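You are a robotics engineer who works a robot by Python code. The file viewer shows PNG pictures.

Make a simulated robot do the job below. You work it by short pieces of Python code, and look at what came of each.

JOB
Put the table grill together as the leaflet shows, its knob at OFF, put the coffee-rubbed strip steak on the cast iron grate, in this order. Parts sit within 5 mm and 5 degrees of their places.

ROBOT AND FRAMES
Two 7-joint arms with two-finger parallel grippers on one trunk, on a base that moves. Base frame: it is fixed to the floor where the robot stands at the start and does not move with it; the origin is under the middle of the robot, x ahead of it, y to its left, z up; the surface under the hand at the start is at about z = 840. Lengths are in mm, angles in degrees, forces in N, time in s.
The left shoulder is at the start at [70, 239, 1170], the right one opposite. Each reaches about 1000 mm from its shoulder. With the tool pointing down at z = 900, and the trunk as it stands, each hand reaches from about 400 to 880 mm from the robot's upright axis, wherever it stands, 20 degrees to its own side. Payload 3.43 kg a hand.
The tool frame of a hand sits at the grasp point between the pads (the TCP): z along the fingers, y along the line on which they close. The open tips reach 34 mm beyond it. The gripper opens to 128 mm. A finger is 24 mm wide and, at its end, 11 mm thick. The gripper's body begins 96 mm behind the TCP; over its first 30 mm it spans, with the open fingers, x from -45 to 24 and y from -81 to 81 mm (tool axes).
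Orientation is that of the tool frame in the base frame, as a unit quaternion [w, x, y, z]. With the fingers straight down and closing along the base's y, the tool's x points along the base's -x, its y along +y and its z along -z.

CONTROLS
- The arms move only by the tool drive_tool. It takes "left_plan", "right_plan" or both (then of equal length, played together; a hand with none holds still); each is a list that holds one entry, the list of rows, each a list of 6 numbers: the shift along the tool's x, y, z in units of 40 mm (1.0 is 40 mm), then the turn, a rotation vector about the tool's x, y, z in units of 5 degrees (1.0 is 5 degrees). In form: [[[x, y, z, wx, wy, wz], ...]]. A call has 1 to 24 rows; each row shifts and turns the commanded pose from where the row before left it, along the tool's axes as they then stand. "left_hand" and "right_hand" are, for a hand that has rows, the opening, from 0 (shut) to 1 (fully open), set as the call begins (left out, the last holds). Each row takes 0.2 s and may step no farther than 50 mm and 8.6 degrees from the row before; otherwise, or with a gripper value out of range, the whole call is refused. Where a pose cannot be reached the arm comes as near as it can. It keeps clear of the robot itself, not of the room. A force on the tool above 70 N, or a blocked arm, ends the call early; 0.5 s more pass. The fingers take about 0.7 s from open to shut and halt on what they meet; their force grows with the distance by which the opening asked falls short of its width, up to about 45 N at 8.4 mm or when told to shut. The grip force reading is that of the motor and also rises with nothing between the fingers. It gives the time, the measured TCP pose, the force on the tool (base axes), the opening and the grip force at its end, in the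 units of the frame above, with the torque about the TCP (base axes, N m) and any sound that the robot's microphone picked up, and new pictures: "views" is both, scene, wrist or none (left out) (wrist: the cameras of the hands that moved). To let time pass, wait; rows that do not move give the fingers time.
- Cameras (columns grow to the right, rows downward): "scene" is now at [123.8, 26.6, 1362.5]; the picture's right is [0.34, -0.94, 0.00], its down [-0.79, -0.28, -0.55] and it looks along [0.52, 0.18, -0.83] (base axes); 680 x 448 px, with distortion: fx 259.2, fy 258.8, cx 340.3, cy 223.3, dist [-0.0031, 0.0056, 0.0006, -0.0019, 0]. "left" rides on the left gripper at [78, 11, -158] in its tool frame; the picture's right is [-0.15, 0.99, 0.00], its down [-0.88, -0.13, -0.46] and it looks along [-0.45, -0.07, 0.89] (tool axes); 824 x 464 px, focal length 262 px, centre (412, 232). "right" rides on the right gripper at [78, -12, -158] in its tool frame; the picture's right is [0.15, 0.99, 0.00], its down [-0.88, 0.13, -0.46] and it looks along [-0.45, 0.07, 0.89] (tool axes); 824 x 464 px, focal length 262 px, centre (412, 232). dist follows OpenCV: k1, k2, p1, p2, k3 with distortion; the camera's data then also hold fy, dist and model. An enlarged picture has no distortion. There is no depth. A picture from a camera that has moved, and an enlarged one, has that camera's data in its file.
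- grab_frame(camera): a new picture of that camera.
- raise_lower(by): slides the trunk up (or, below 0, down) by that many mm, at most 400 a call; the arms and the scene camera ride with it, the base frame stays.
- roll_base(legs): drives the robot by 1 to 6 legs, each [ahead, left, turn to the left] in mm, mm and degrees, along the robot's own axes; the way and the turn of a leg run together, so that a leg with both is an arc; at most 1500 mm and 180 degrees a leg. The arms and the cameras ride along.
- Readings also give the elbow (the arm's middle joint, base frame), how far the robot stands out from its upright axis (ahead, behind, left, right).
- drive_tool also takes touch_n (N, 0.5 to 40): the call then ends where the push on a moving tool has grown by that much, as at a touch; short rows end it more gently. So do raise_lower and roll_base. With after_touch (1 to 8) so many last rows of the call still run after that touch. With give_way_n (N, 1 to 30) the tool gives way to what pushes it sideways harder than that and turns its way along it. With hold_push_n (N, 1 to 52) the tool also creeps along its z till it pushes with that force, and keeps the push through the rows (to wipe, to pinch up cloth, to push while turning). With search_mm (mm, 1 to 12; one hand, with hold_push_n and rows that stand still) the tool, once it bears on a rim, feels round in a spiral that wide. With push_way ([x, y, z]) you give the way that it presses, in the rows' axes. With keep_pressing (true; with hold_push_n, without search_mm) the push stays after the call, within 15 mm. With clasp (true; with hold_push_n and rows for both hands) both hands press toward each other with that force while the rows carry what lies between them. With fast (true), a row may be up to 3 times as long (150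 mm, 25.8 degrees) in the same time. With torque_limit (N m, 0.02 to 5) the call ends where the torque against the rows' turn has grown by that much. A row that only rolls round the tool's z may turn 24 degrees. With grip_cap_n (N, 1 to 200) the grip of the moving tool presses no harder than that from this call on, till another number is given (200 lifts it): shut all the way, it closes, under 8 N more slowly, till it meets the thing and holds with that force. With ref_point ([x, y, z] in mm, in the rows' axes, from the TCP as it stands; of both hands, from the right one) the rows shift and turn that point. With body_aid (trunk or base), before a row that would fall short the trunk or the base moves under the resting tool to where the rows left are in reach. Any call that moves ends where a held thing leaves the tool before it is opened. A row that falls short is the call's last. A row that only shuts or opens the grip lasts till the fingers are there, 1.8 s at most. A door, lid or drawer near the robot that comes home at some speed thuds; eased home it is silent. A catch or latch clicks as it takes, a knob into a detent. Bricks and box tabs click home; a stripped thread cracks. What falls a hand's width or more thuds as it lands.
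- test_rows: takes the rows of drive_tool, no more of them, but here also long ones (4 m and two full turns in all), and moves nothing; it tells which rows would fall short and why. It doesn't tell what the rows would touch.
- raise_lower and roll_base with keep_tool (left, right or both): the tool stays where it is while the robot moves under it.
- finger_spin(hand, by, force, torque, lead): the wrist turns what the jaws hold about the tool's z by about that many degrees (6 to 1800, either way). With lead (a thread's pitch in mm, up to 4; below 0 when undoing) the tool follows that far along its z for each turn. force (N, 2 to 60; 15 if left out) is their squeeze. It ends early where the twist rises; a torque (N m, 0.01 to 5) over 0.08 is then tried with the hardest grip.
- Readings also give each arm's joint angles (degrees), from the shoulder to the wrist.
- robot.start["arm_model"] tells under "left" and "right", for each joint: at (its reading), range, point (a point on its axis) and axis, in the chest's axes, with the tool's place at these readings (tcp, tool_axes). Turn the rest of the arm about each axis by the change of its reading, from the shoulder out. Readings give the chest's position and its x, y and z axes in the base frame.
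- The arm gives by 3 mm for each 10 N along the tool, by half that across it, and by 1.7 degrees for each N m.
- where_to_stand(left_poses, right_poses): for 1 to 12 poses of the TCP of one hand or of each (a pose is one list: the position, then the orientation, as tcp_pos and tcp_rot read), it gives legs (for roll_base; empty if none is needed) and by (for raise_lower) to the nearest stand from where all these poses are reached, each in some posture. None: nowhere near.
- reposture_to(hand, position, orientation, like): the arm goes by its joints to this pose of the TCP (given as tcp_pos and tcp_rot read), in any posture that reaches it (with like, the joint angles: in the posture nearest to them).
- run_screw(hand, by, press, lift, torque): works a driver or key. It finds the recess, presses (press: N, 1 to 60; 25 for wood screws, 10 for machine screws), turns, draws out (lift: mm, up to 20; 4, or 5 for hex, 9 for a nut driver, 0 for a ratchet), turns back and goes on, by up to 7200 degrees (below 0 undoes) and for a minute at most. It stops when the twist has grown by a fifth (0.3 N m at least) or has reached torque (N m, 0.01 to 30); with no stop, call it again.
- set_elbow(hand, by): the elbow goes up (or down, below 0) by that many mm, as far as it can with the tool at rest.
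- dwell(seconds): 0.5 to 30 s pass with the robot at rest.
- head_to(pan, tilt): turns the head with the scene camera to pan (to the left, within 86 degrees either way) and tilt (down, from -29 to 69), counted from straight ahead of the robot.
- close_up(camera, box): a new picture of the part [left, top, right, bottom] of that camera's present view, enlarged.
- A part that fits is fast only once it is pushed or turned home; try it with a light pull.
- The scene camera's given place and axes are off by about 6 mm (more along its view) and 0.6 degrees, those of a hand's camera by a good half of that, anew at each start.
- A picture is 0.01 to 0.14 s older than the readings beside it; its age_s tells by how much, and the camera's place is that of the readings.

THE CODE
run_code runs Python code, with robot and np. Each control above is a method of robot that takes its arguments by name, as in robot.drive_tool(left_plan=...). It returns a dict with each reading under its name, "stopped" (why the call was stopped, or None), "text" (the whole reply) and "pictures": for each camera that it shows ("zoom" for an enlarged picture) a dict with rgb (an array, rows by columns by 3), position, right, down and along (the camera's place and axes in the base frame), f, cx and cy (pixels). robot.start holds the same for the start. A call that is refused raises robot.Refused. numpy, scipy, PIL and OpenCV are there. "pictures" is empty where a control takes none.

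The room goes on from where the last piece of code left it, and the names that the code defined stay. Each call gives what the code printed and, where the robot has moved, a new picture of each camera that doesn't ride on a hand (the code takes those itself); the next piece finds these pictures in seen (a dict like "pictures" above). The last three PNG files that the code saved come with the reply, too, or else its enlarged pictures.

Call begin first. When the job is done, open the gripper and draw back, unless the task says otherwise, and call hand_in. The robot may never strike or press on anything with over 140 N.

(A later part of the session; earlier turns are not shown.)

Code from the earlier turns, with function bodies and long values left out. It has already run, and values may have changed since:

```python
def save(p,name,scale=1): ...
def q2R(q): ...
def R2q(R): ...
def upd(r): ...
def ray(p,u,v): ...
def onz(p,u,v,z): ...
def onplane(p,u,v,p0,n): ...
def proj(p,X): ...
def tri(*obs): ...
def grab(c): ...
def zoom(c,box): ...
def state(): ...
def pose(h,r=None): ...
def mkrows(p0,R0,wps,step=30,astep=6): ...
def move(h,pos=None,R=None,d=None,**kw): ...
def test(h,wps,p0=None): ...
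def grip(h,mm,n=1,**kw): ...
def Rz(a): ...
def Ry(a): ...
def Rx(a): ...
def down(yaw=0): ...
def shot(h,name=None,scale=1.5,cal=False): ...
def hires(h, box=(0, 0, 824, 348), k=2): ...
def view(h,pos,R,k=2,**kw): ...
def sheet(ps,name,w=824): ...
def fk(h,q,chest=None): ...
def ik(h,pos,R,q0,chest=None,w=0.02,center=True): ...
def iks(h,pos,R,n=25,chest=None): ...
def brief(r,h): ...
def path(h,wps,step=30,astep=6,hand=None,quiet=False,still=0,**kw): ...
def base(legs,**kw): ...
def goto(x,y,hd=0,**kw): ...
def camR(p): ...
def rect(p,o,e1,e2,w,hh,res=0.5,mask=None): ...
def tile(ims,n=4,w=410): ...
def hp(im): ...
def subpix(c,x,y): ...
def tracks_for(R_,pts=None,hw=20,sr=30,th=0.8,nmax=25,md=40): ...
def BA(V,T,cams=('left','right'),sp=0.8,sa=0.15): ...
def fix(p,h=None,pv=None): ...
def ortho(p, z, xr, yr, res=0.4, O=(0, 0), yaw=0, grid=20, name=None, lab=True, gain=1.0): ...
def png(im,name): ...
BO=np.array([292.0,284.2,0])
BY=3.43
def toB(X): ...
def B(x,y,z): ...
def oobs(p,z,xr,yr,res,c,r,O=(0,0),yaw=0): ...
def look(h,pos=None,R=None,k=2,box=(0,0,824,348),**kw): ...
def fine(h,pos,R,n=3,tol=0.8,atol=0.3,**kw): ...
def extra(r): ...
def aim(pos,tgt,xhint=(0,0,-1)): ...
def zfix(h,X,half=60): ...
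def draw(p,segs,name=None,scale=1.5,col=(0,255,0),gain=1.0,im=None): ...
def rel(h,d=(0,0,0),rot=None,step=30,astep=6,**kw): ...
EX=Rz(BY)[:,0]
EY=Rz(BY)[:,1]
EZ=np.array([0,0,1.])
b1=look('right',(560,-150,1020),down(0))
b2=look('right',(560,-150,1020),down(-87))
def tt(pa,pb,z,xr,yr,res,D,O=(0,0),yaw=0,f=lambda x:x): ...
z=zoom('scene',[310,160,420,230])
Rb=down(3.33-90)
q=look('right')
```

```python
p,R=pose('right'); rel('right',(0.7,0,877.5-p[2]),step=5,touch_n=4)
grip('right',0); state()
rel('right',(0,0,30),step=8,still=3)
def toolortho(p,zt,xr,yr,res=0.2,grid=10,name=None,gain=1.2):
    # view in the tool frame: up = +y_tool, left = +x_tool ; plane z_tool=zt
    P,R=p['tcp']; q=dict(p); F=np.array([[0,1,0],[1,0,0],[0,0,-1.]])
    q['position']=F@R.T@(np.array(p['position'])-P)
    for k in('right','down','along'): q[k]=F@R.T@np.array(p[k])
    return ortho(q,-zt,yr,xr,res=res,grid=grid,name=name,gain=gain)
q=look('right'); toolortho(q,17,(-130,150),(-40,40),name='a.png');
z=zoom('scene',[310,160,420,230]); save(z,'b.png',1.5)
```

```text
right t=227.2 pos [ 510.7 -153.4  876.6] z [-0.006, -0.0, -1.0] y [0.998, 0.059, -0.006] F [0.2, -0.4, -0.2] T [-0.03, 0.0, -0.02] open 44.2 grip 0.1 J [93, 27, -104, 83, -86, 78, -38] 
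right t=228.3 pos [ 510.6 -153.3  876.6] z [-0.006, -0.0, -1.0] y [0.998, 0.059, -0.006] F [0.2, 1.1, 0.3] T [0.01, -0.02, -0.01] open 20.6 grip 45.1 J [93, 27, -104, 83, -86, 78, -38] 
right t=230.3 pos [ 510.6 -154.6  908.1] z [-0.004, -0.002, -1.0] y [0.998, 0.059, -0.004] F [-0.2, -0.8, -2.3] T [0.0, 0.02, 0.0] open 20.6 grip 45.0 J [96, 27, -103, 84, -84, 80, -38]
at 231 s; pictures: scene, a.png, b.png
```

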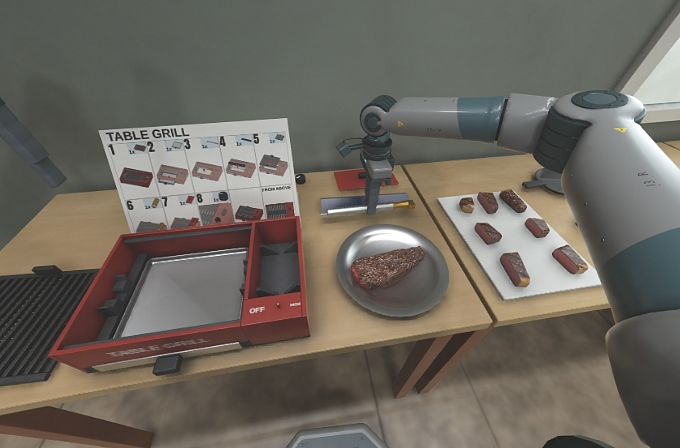

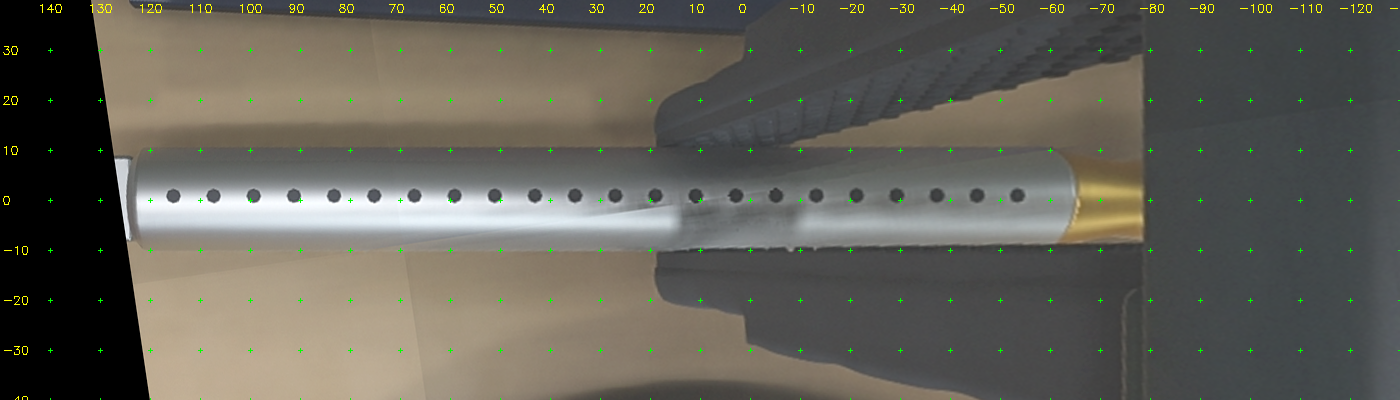

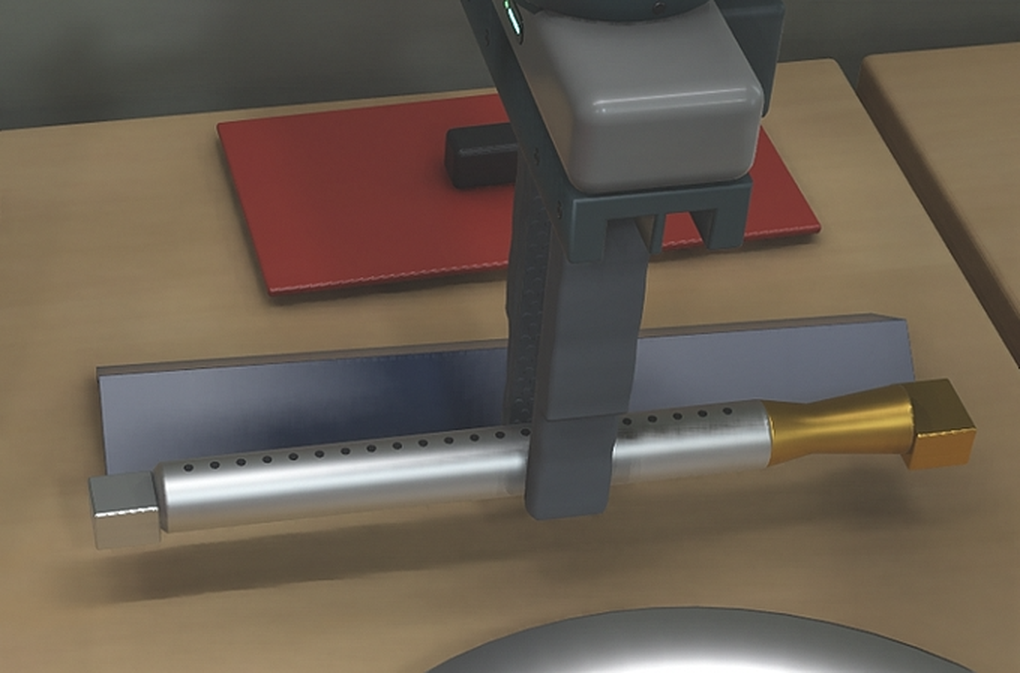

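```python
move('right',(500,-150,1060),Rb,step=25)
move('right',(340,-120,1060),down(BY-90),step=25)
goto(-250,300)
move('right',B(-0.5,-7.4,1010),down(BY-90),step=25)
def rectB(x0,x1,y0,y1,z): return [B(x0,y0,z),B(x1,y0,z),B(x1,y1,z),B(x0,y1,z),B(x0,y0,z)]
def bodymodel():
    return [rectB(-128.2,128.2,-249.2,145.5,941),rectB(-121.5,121.5,-139.2,139.2,941),rectB(-78.5,121.5,-242.3,-146.3,941),rectB(12.2,33.5,119.5,139,898.5),rectB(-12.2,-33.5,119.5,139,898.5),rectB(16.5,33.5,-119.5,-139,898.5),rectB(-16.5,-33.5,-119.5,-139,898.5)]
q=look('right'); draw(q,bodymodel(),'a.png',scale=1,gain=1.3)
r=upd(robot.head_to(pan=0,tilt=45))
z=zoom('scene',[220,170,460,330]); save(z,'b.png',2)
```

```text
right t=232.9 pos [ 499.6 -149.  1059.9] z [0.001, 0.001, -1.0] y [0.998, 0.058, 0.001] F [-0.4, -0.6, -0.9] T [-0.03, 0.0, 0.0] open 20.6 grip 45.3 J [106, 27, -98, 84, -76, 91, -38] 
right t=234.9 pos [ 341.1 -121.3 1059.1] z [0.001, 0.004, -1.0] y [0.998, 0.057, 0.002] F [0.0, 0.1, -0.8] T [0.0, 0.01, 0.01] open 20.6 grip 44.3 J [111, 33, -96, 115, -72, 87, -13] 
base [-251.8, 307.0, -0.3] chest [-244.3, 309.3, 1170.0] None []
right t=239.1 pos [ 290.6  272.7 1008.1] z [0.001, 0.001, -1.0] y [0.998, 0.059, 0.001] F [0.3, -0.7, -2.1] T [0.02, 0.02, 0.01] open 20.6 grip 44.9 J [105, 21, -98, 106, -77, 84, -10]
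at 241 s; pictures: scene, a.png, b.png
```

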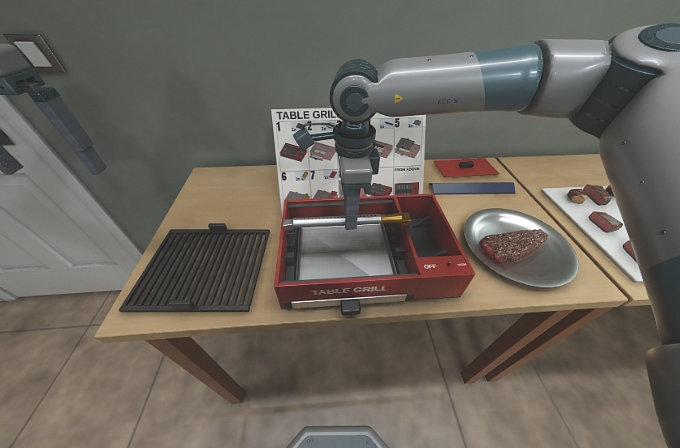

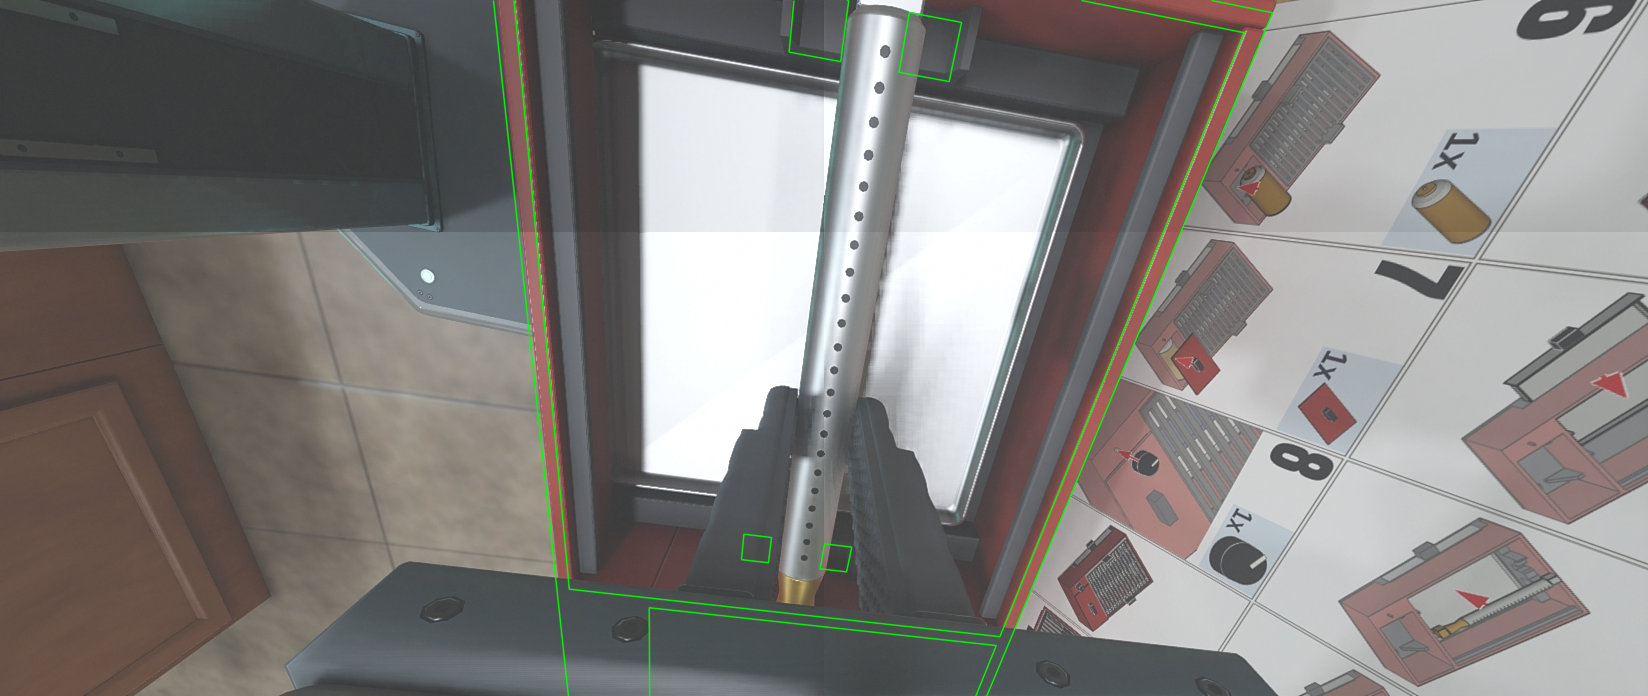

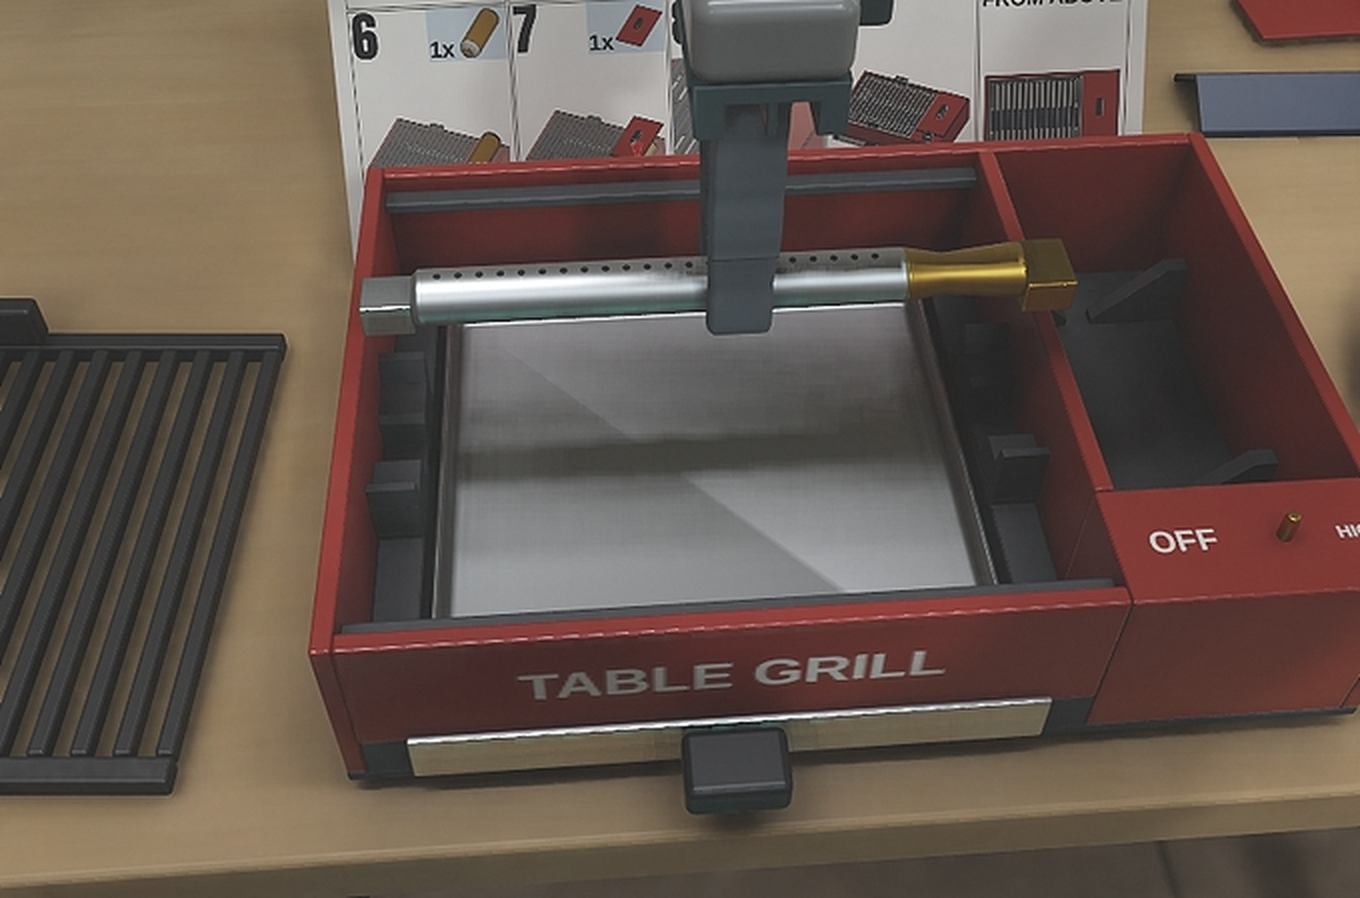

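```python
def oB(p,z,xr=(-140,140),yr=(-260,160),res=0.3,grid=10,name=None,gain=1.4): return ortho(p,z,xr,yr,res=res,O=BO[:2],yaw=BY,grid=grid,name=name,gain=gain)
a=oB(q,877.8,(-130,130),(90,160),0.2,gain=1.8); b=oB(q,877.8,(-130,130),(-160,-90),0.2,gain=1.8); c=oB(q,910.5,(-130,130),(90,160),0.2,gain=1.8); d=oB(q,941,(-130,130),(90,160),0.2,gain=1.5)
png(np.hstack([a,b,c,d]),'a.png'); print(toB(q['tcp'][0]),toB(q['position']))
```

```text
[  -2.1  -11.1 1008. ] [ -12.2   69.3 1164.5]
at 241 s; pictures: a.png
```

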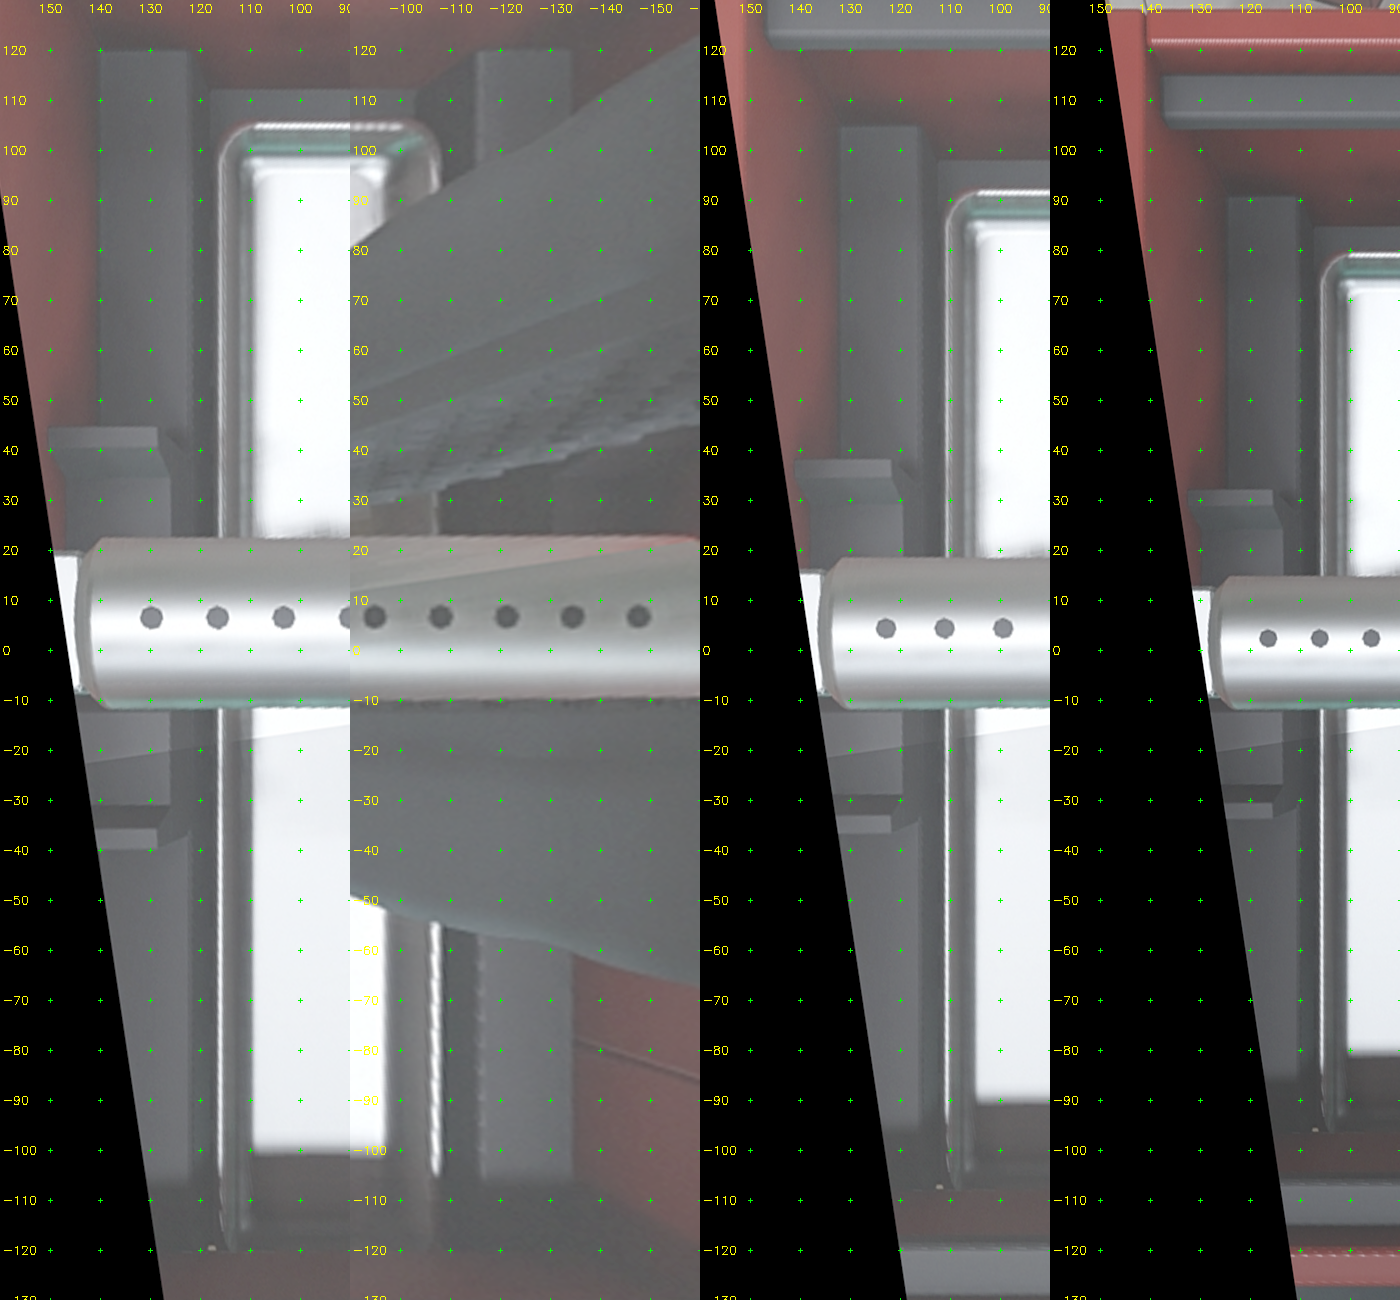

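```python
rel('right',EX*2.2+EY*5.9-EZ*23,step=8)
q=look('right')
def strips(q,name='a.png'):
    a=oB(q,877.8,(-130,130),(90,160),0.2,gain=1.8); b=oB(q,877.8,(-130,130),(-160,-90),0.2,gain=1.8); c=oB(q,910.5,(-130,130),(90,160),0.2,gain=1.8); d=oB(q,941,(-130,130),(90,160),0.2,gain=1.5)
    png(np.hstack([a,b,c,d]),name); print(toB(q['tcp'][0]),toB(q['position']))
strips(q)
z=zoom('scene',[270,200,430,280]); save(z,'b.png',2)
```

```text
right t=241.8 pos [291.6 280.8 986.9] z [0.001, 0.001, -1.0] y [0.998, 0.059, 0.001] F [-0.2, 0.6, -1.9] T [-0.03, 0.01, 0.01] open 20.6 grip 44.5 J [104, 20, -100, 106, -79, 82, -9] 
[ -0.8  -3.4 986.8] [ -12.5   75.5 1142.8]
at 242 s; pictures: scene, a.png, b.png
```

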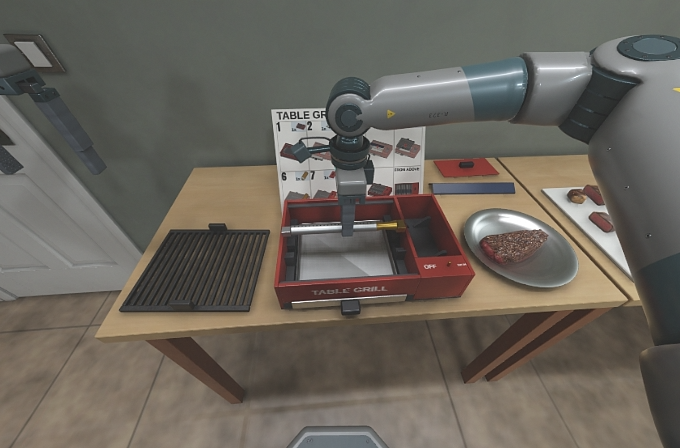

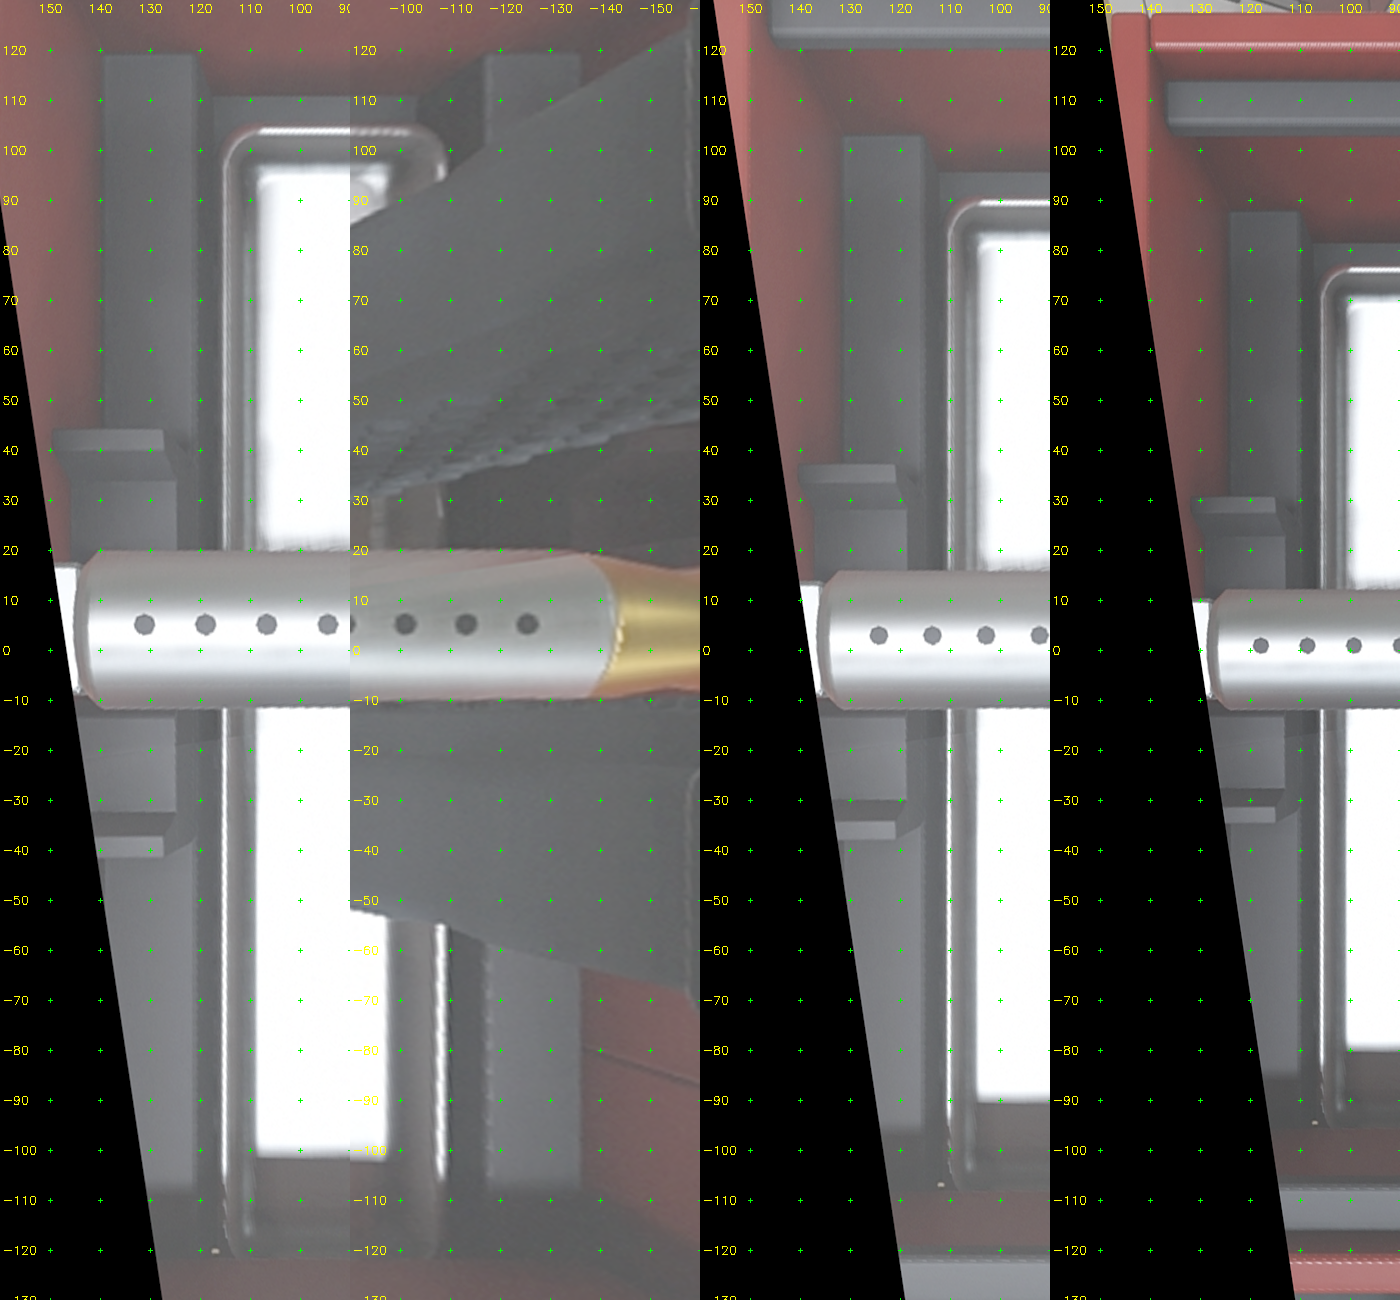

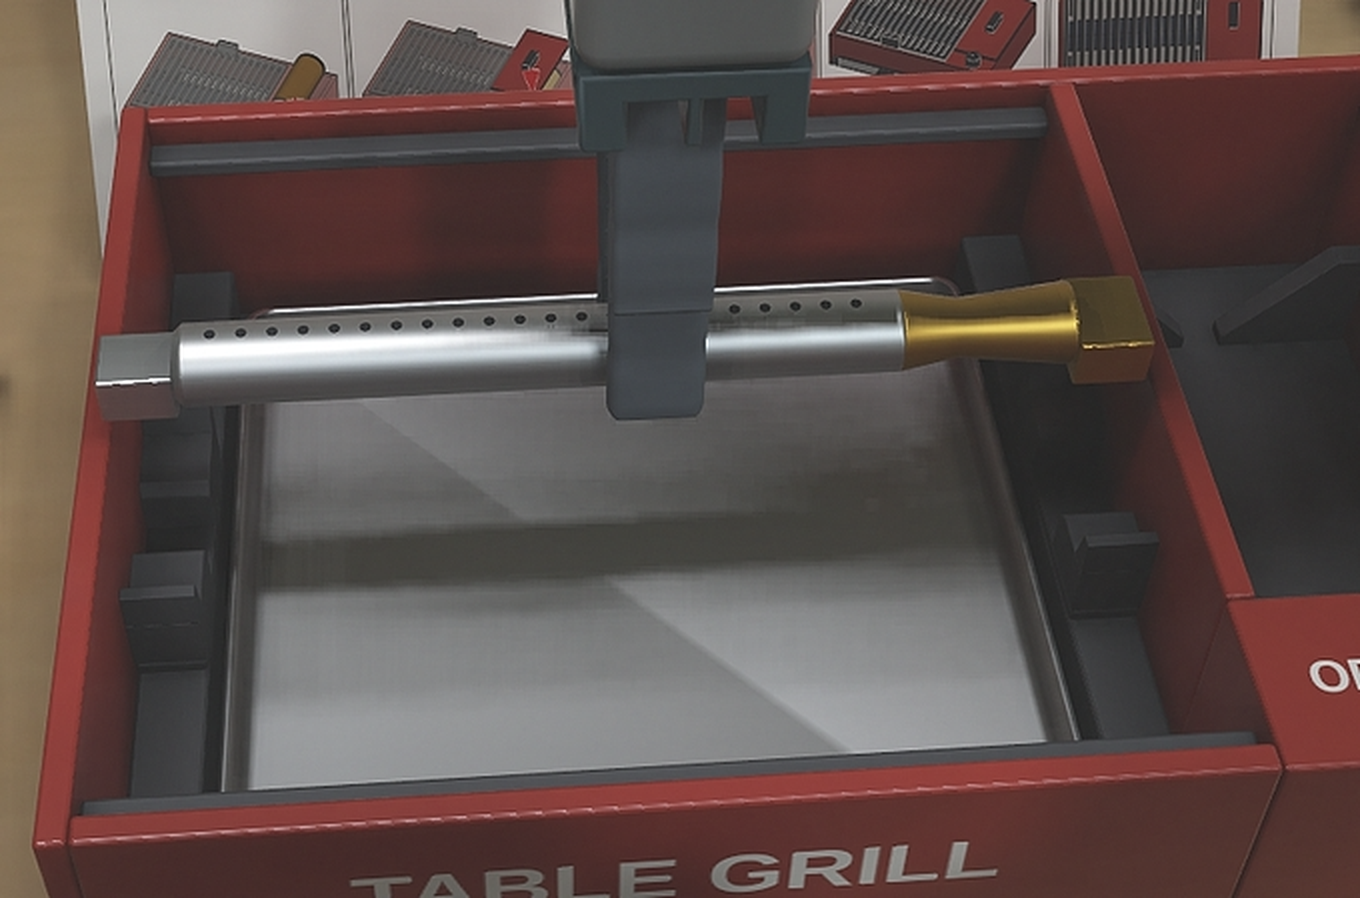

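```python
rel('right',EX*1.0-EY*2.6,quiet=True)
r=rel('right',-EZ*40,step=4,touch_n=3); print(toB(pose('right')[0]))
z=zoom('scene',[270,200,430,280]); save(z,'b.png',2)
q=look('right'); strips(q)
```

```text
right t=245.5 pos [294.  280.6 945.7] z [0.003, 0.003, -1.0] y [0.998, 0.059, 0.003] F [-0.1, -0.4, -1.6] T [0.0, 0.01, -0.03] open 20.6 grip 45.0 J [101, 19, -102, 106, -83, 79, -9] 
[  1.8  -3.7 945.7]
[  1.7  -3.8 945.6] [  -8.3   74.6 1101.3]
at 246 s; pictures: scene, b.png, a.png
```

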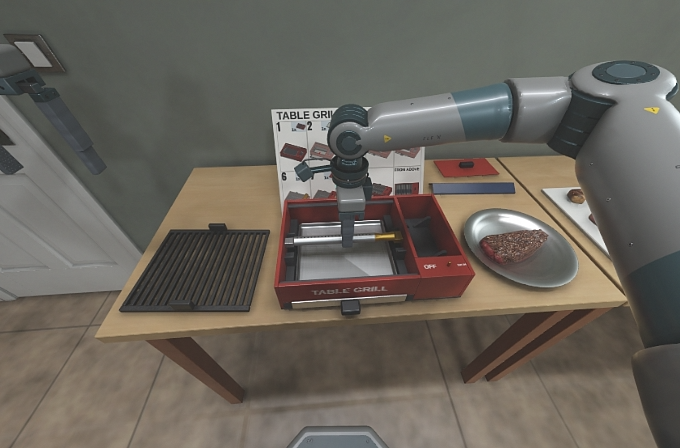

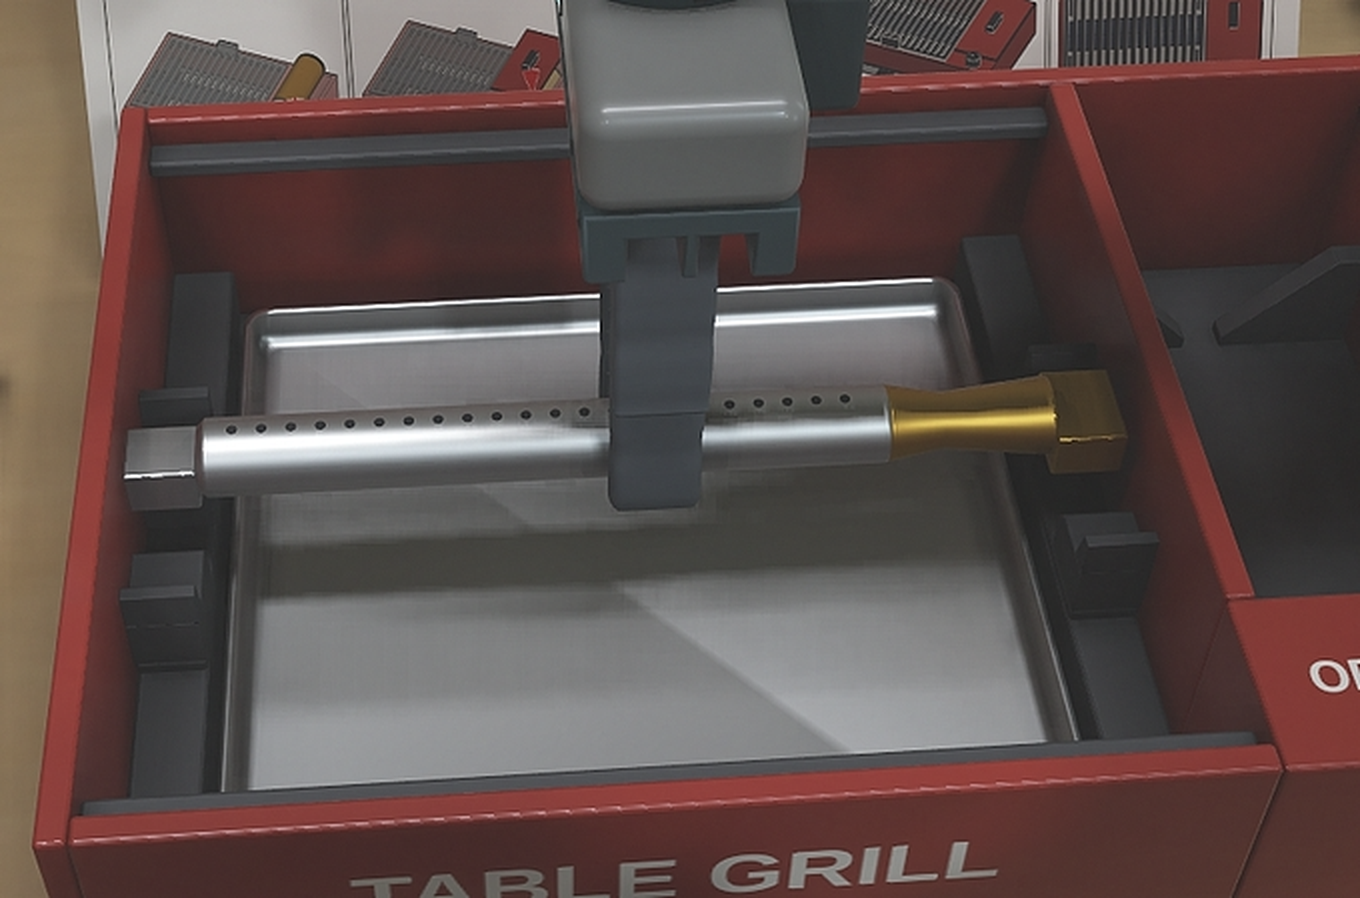

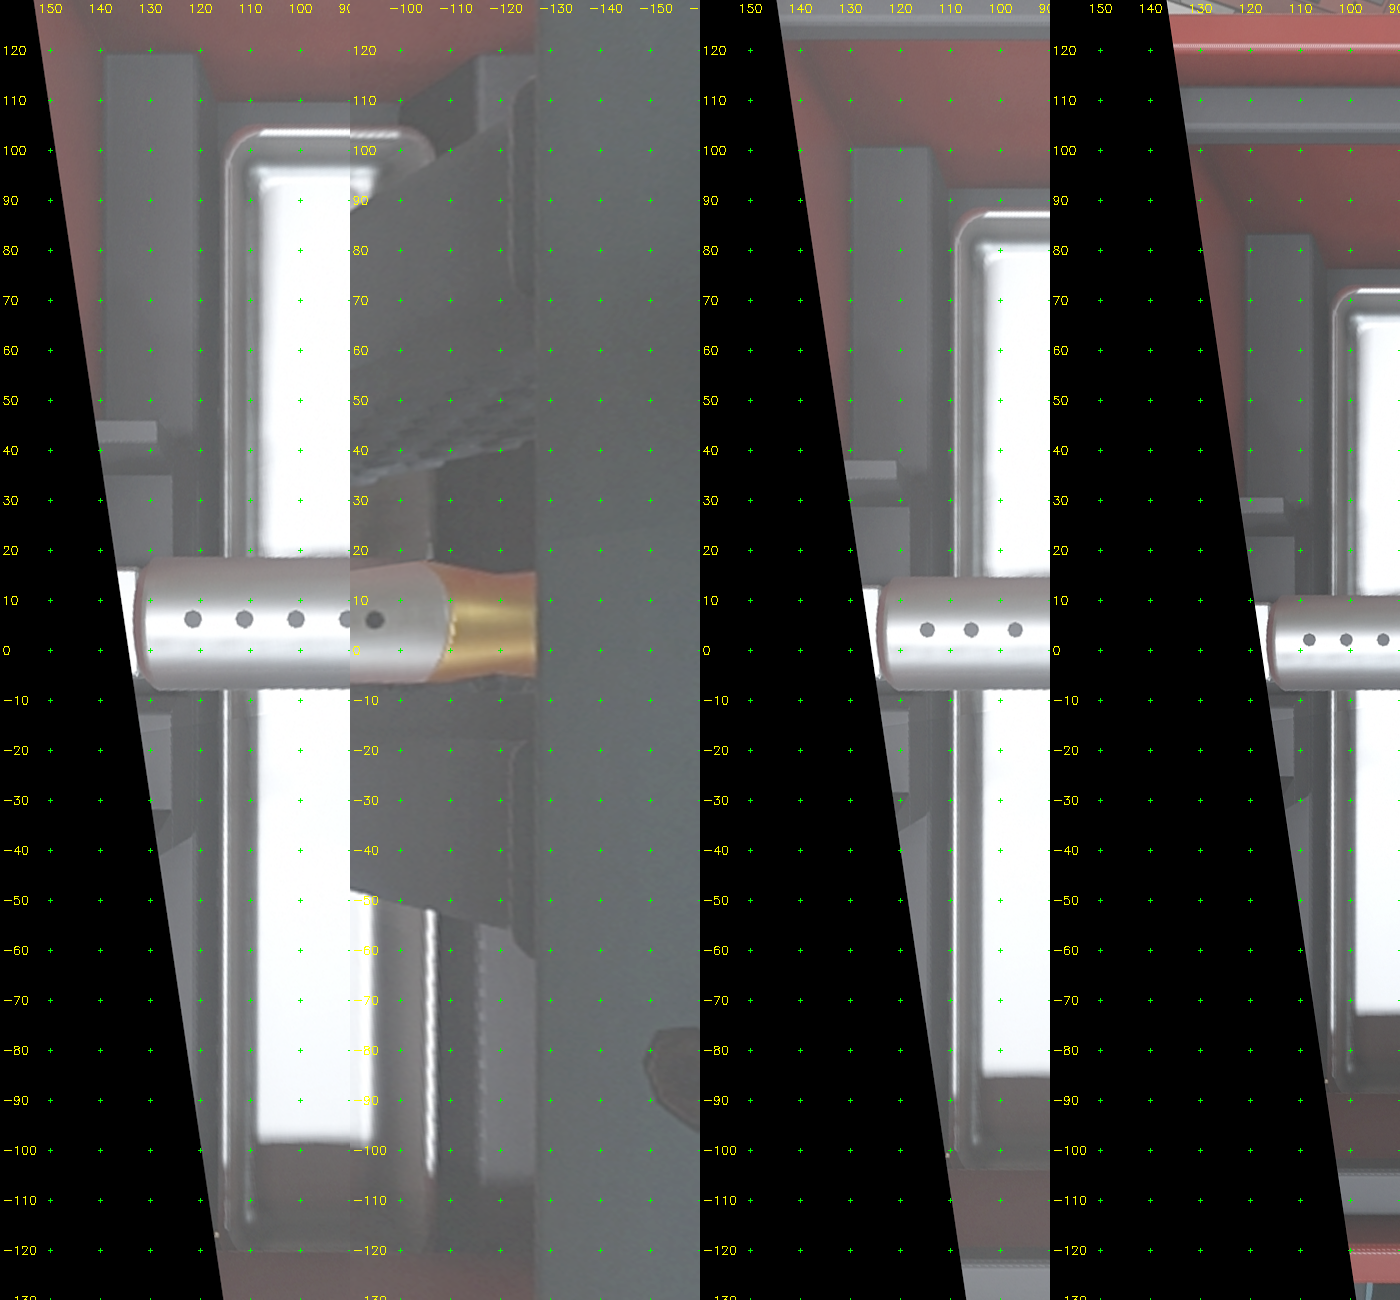

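```python
rel('right',-EX*1.7-EY*1.0,quiet=True)
r=rel('right',-EZ*38,step=2,touch_n=3); print(toB(pose('right')[0]))
z=zoom('scene',[270,200,430,280]); save(z,'b.png',2)
```

```text
right t=250.1 pos [292.1 279.8 921.2] z [0.001, 0.001, -1.0] y [0.998, 0.059, 0.001] F [-0.1, -0.1, -1.8] T [-0.03, 0.02, 0.07] open 20.6 grip 44.8 J [98, 19, -103, 107, -85, 78, -8] STOP: stopped in row 15 (right hand): the force on the tool changed by as much as was asked; the commanded pose now lies on the row's line, as far along as the tool got
[ -0.2  -4.4 921.2]
at 250 s; pictures: scene, b.png
```

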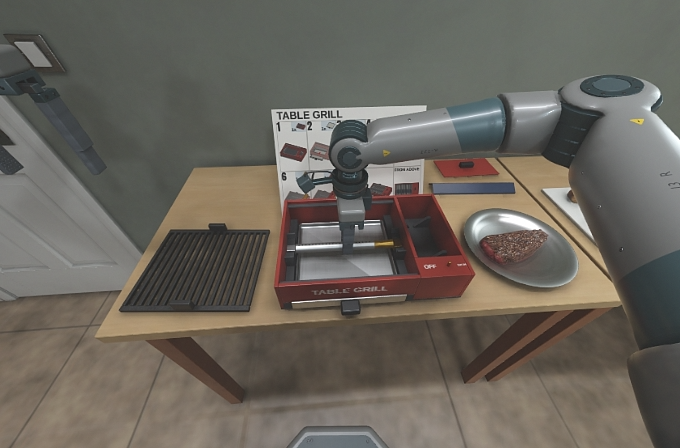

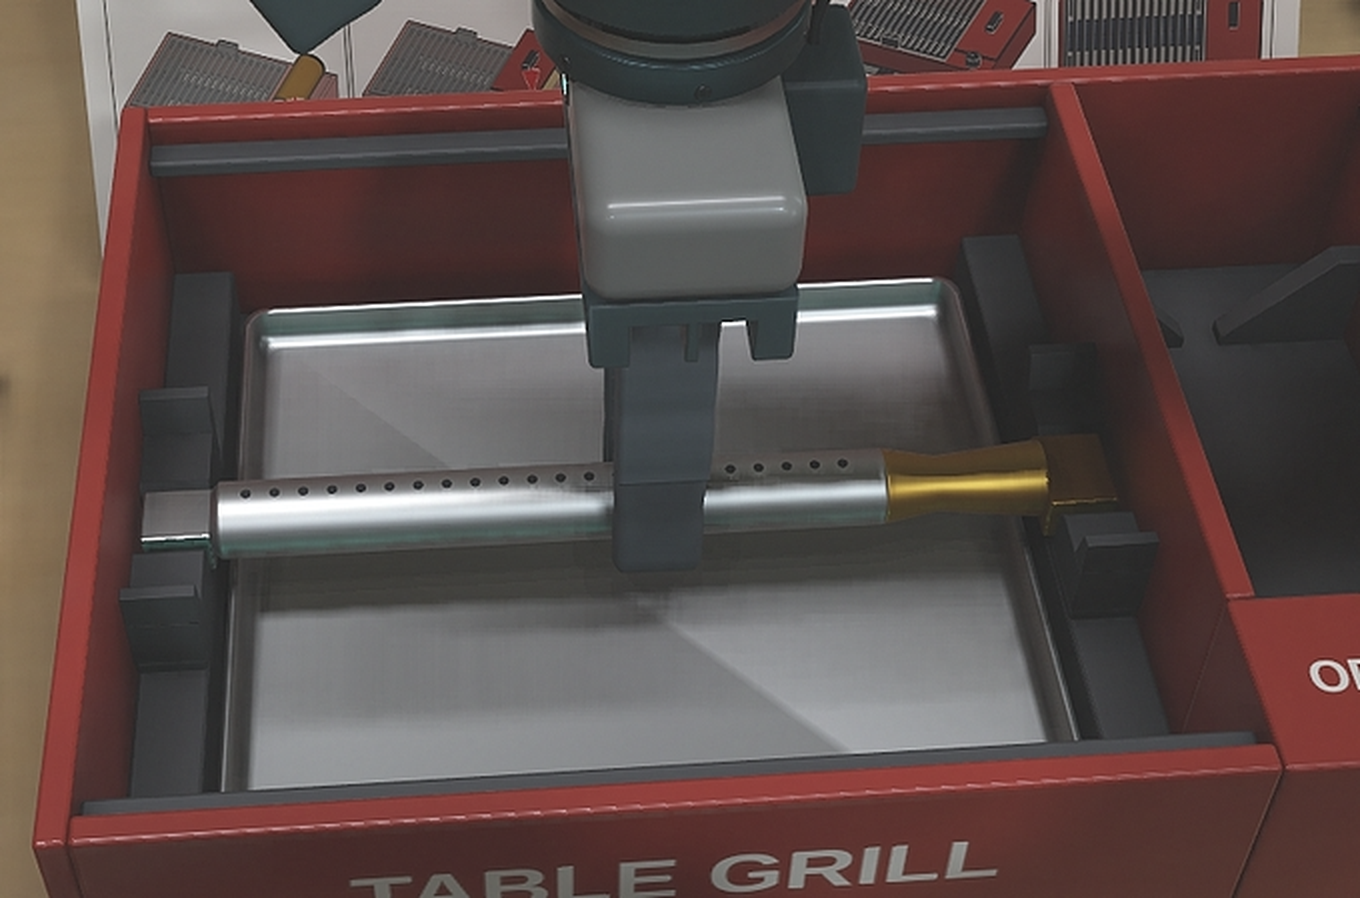

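```python
rel('right',-EZ*0.7,quiet=True)
grip('right',44)
rel('right',EZ*100,step=20)
q=look('right',B(-20,0,1090),down(BY),hand=1.0); oB(q,898,(-140,140),(-170,170),0.25,name='a.png');
```

```text
right t=251.1 pos [294.6 278.7 920.7] z [-0.003, -0.0, -1.0] y [0.998, 0.059, -0.003] F [0.6, 0.1, -0.8] T [-0.03, -0.02, -0.02] open 43.7 grip 0.1 J [98, 19, -103, 106, -85, 78, -8] 
right t=252.7 pos [ 293.1  276.9 1018.2] z [-0.003, -0.0, -1.0] y [0.998, 0.059, -0.003] F [-0.2, -0.3, -0.4] T [-0.01, -0.01, 0.01] open 43.7 grip 0.0 J [106, 20, -97, 105, -76, 85, -10] 
right t=256.4 pos [ 270.5  283.4 1091.7] z [0.004, -0.002, -1.0] y [-0.06, 0.998, -0.002] F [-0.2, 0.2, 0.5] T [0.01, -0.02, -0.01] open 127.2 grip 0.0 J [105, 19, -84, 105, -74, 96, -96]
at 257 s; pictures: scene, a.png
```

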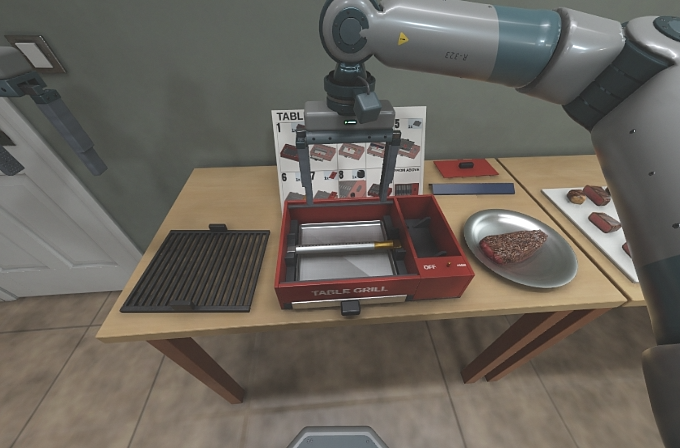

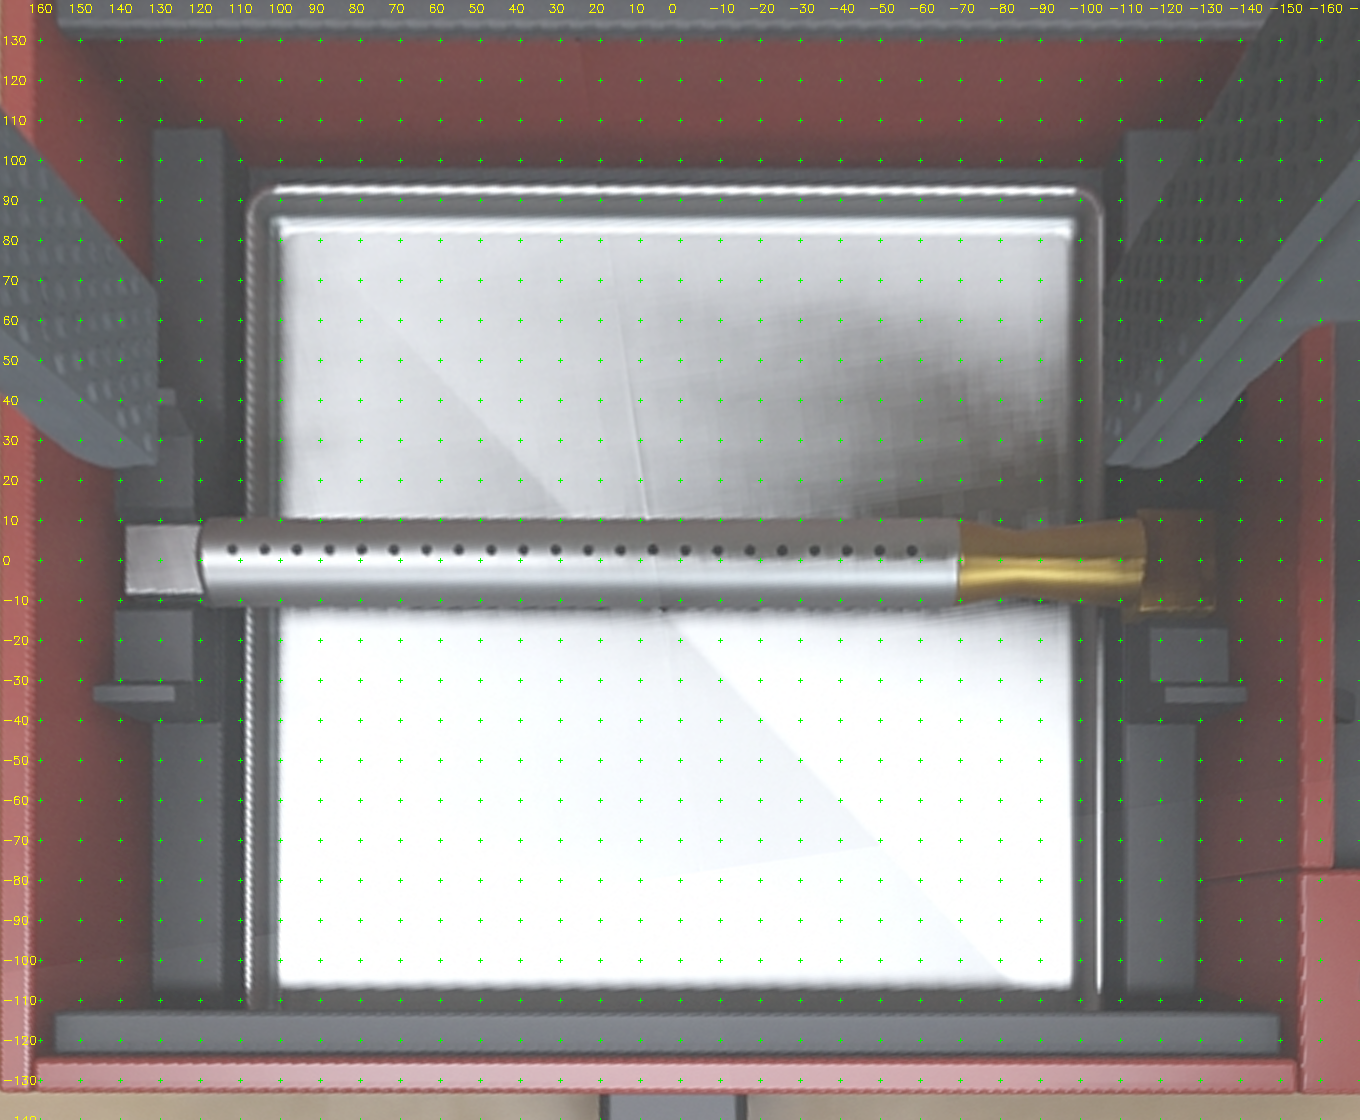

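```python
move('right',(300,180,1100),down(-45))
goto(-150,20)
Rt_=down(0.8-90)
move('right',(586,-150,1060),Rt_,hand=78/128)
q1=look('right',(586,-150,1000),Rt_)
q=look('right',(586,-153,905),Rt_,step=15)
ortho(q1,863,(530,660),(-310,0),res=0.22,grid=10,name='a.png',gain=1.4);
ortho(q,843,(530,660),(-310,0),res=0.22,grid=10,name='b.png',gain=1.4);
```

```text
right t=259.2 pos [ 301.3  180.3 1100.7] z [-0.004, -0.0, -1.0] y [0.706, 0.708, -0.003] F [0.2, -0.8, 0.7] T [-0.01, 0.0, 0.0] open 127.2 grip 0.1 J [109, 32, -90, 106, -71, 95, -61] 
base [-151.6, 19.6, -0.7] chest [-148.4, 21.2, 1171.6] None []
right t=264.0 pos [ 583.6 -149.4 1060.6] z [-0.001, -0.001, -1.0] y [1.0, 0.013, -0.001] F [-0.5, -0.5, -0.3] T [0.01, -0.02, -0.01] open 77.7 grip 0.0 J [104, 22, -96, 66, -78, 94, -48] 
right t=265.2 pos [ 586.7 -150.   999.7] z [0.001, -0.001, -1.0] y [1.0, 0.014, 0.001] F [-0.3, 0.1, -0.1] T [0.02, 0.0, 0.03] open 77.7 grip 0.1 J [99, 22, -98, 68, -81, 89, -47] 
right t=267.6 pos [ 587.3 -153.8  903. ] z [0.0, 0.0, -1.0] y [1.0, 0.014, 0.0] F [0.0, -0.1, -0.3] T [-0.04, 0.0, -0.06] open 77.7 grip 0.1 J [92, 23, -100, 68, -85, 82, -47]
at 268 s; pictures: scene, a.png, b.png
```

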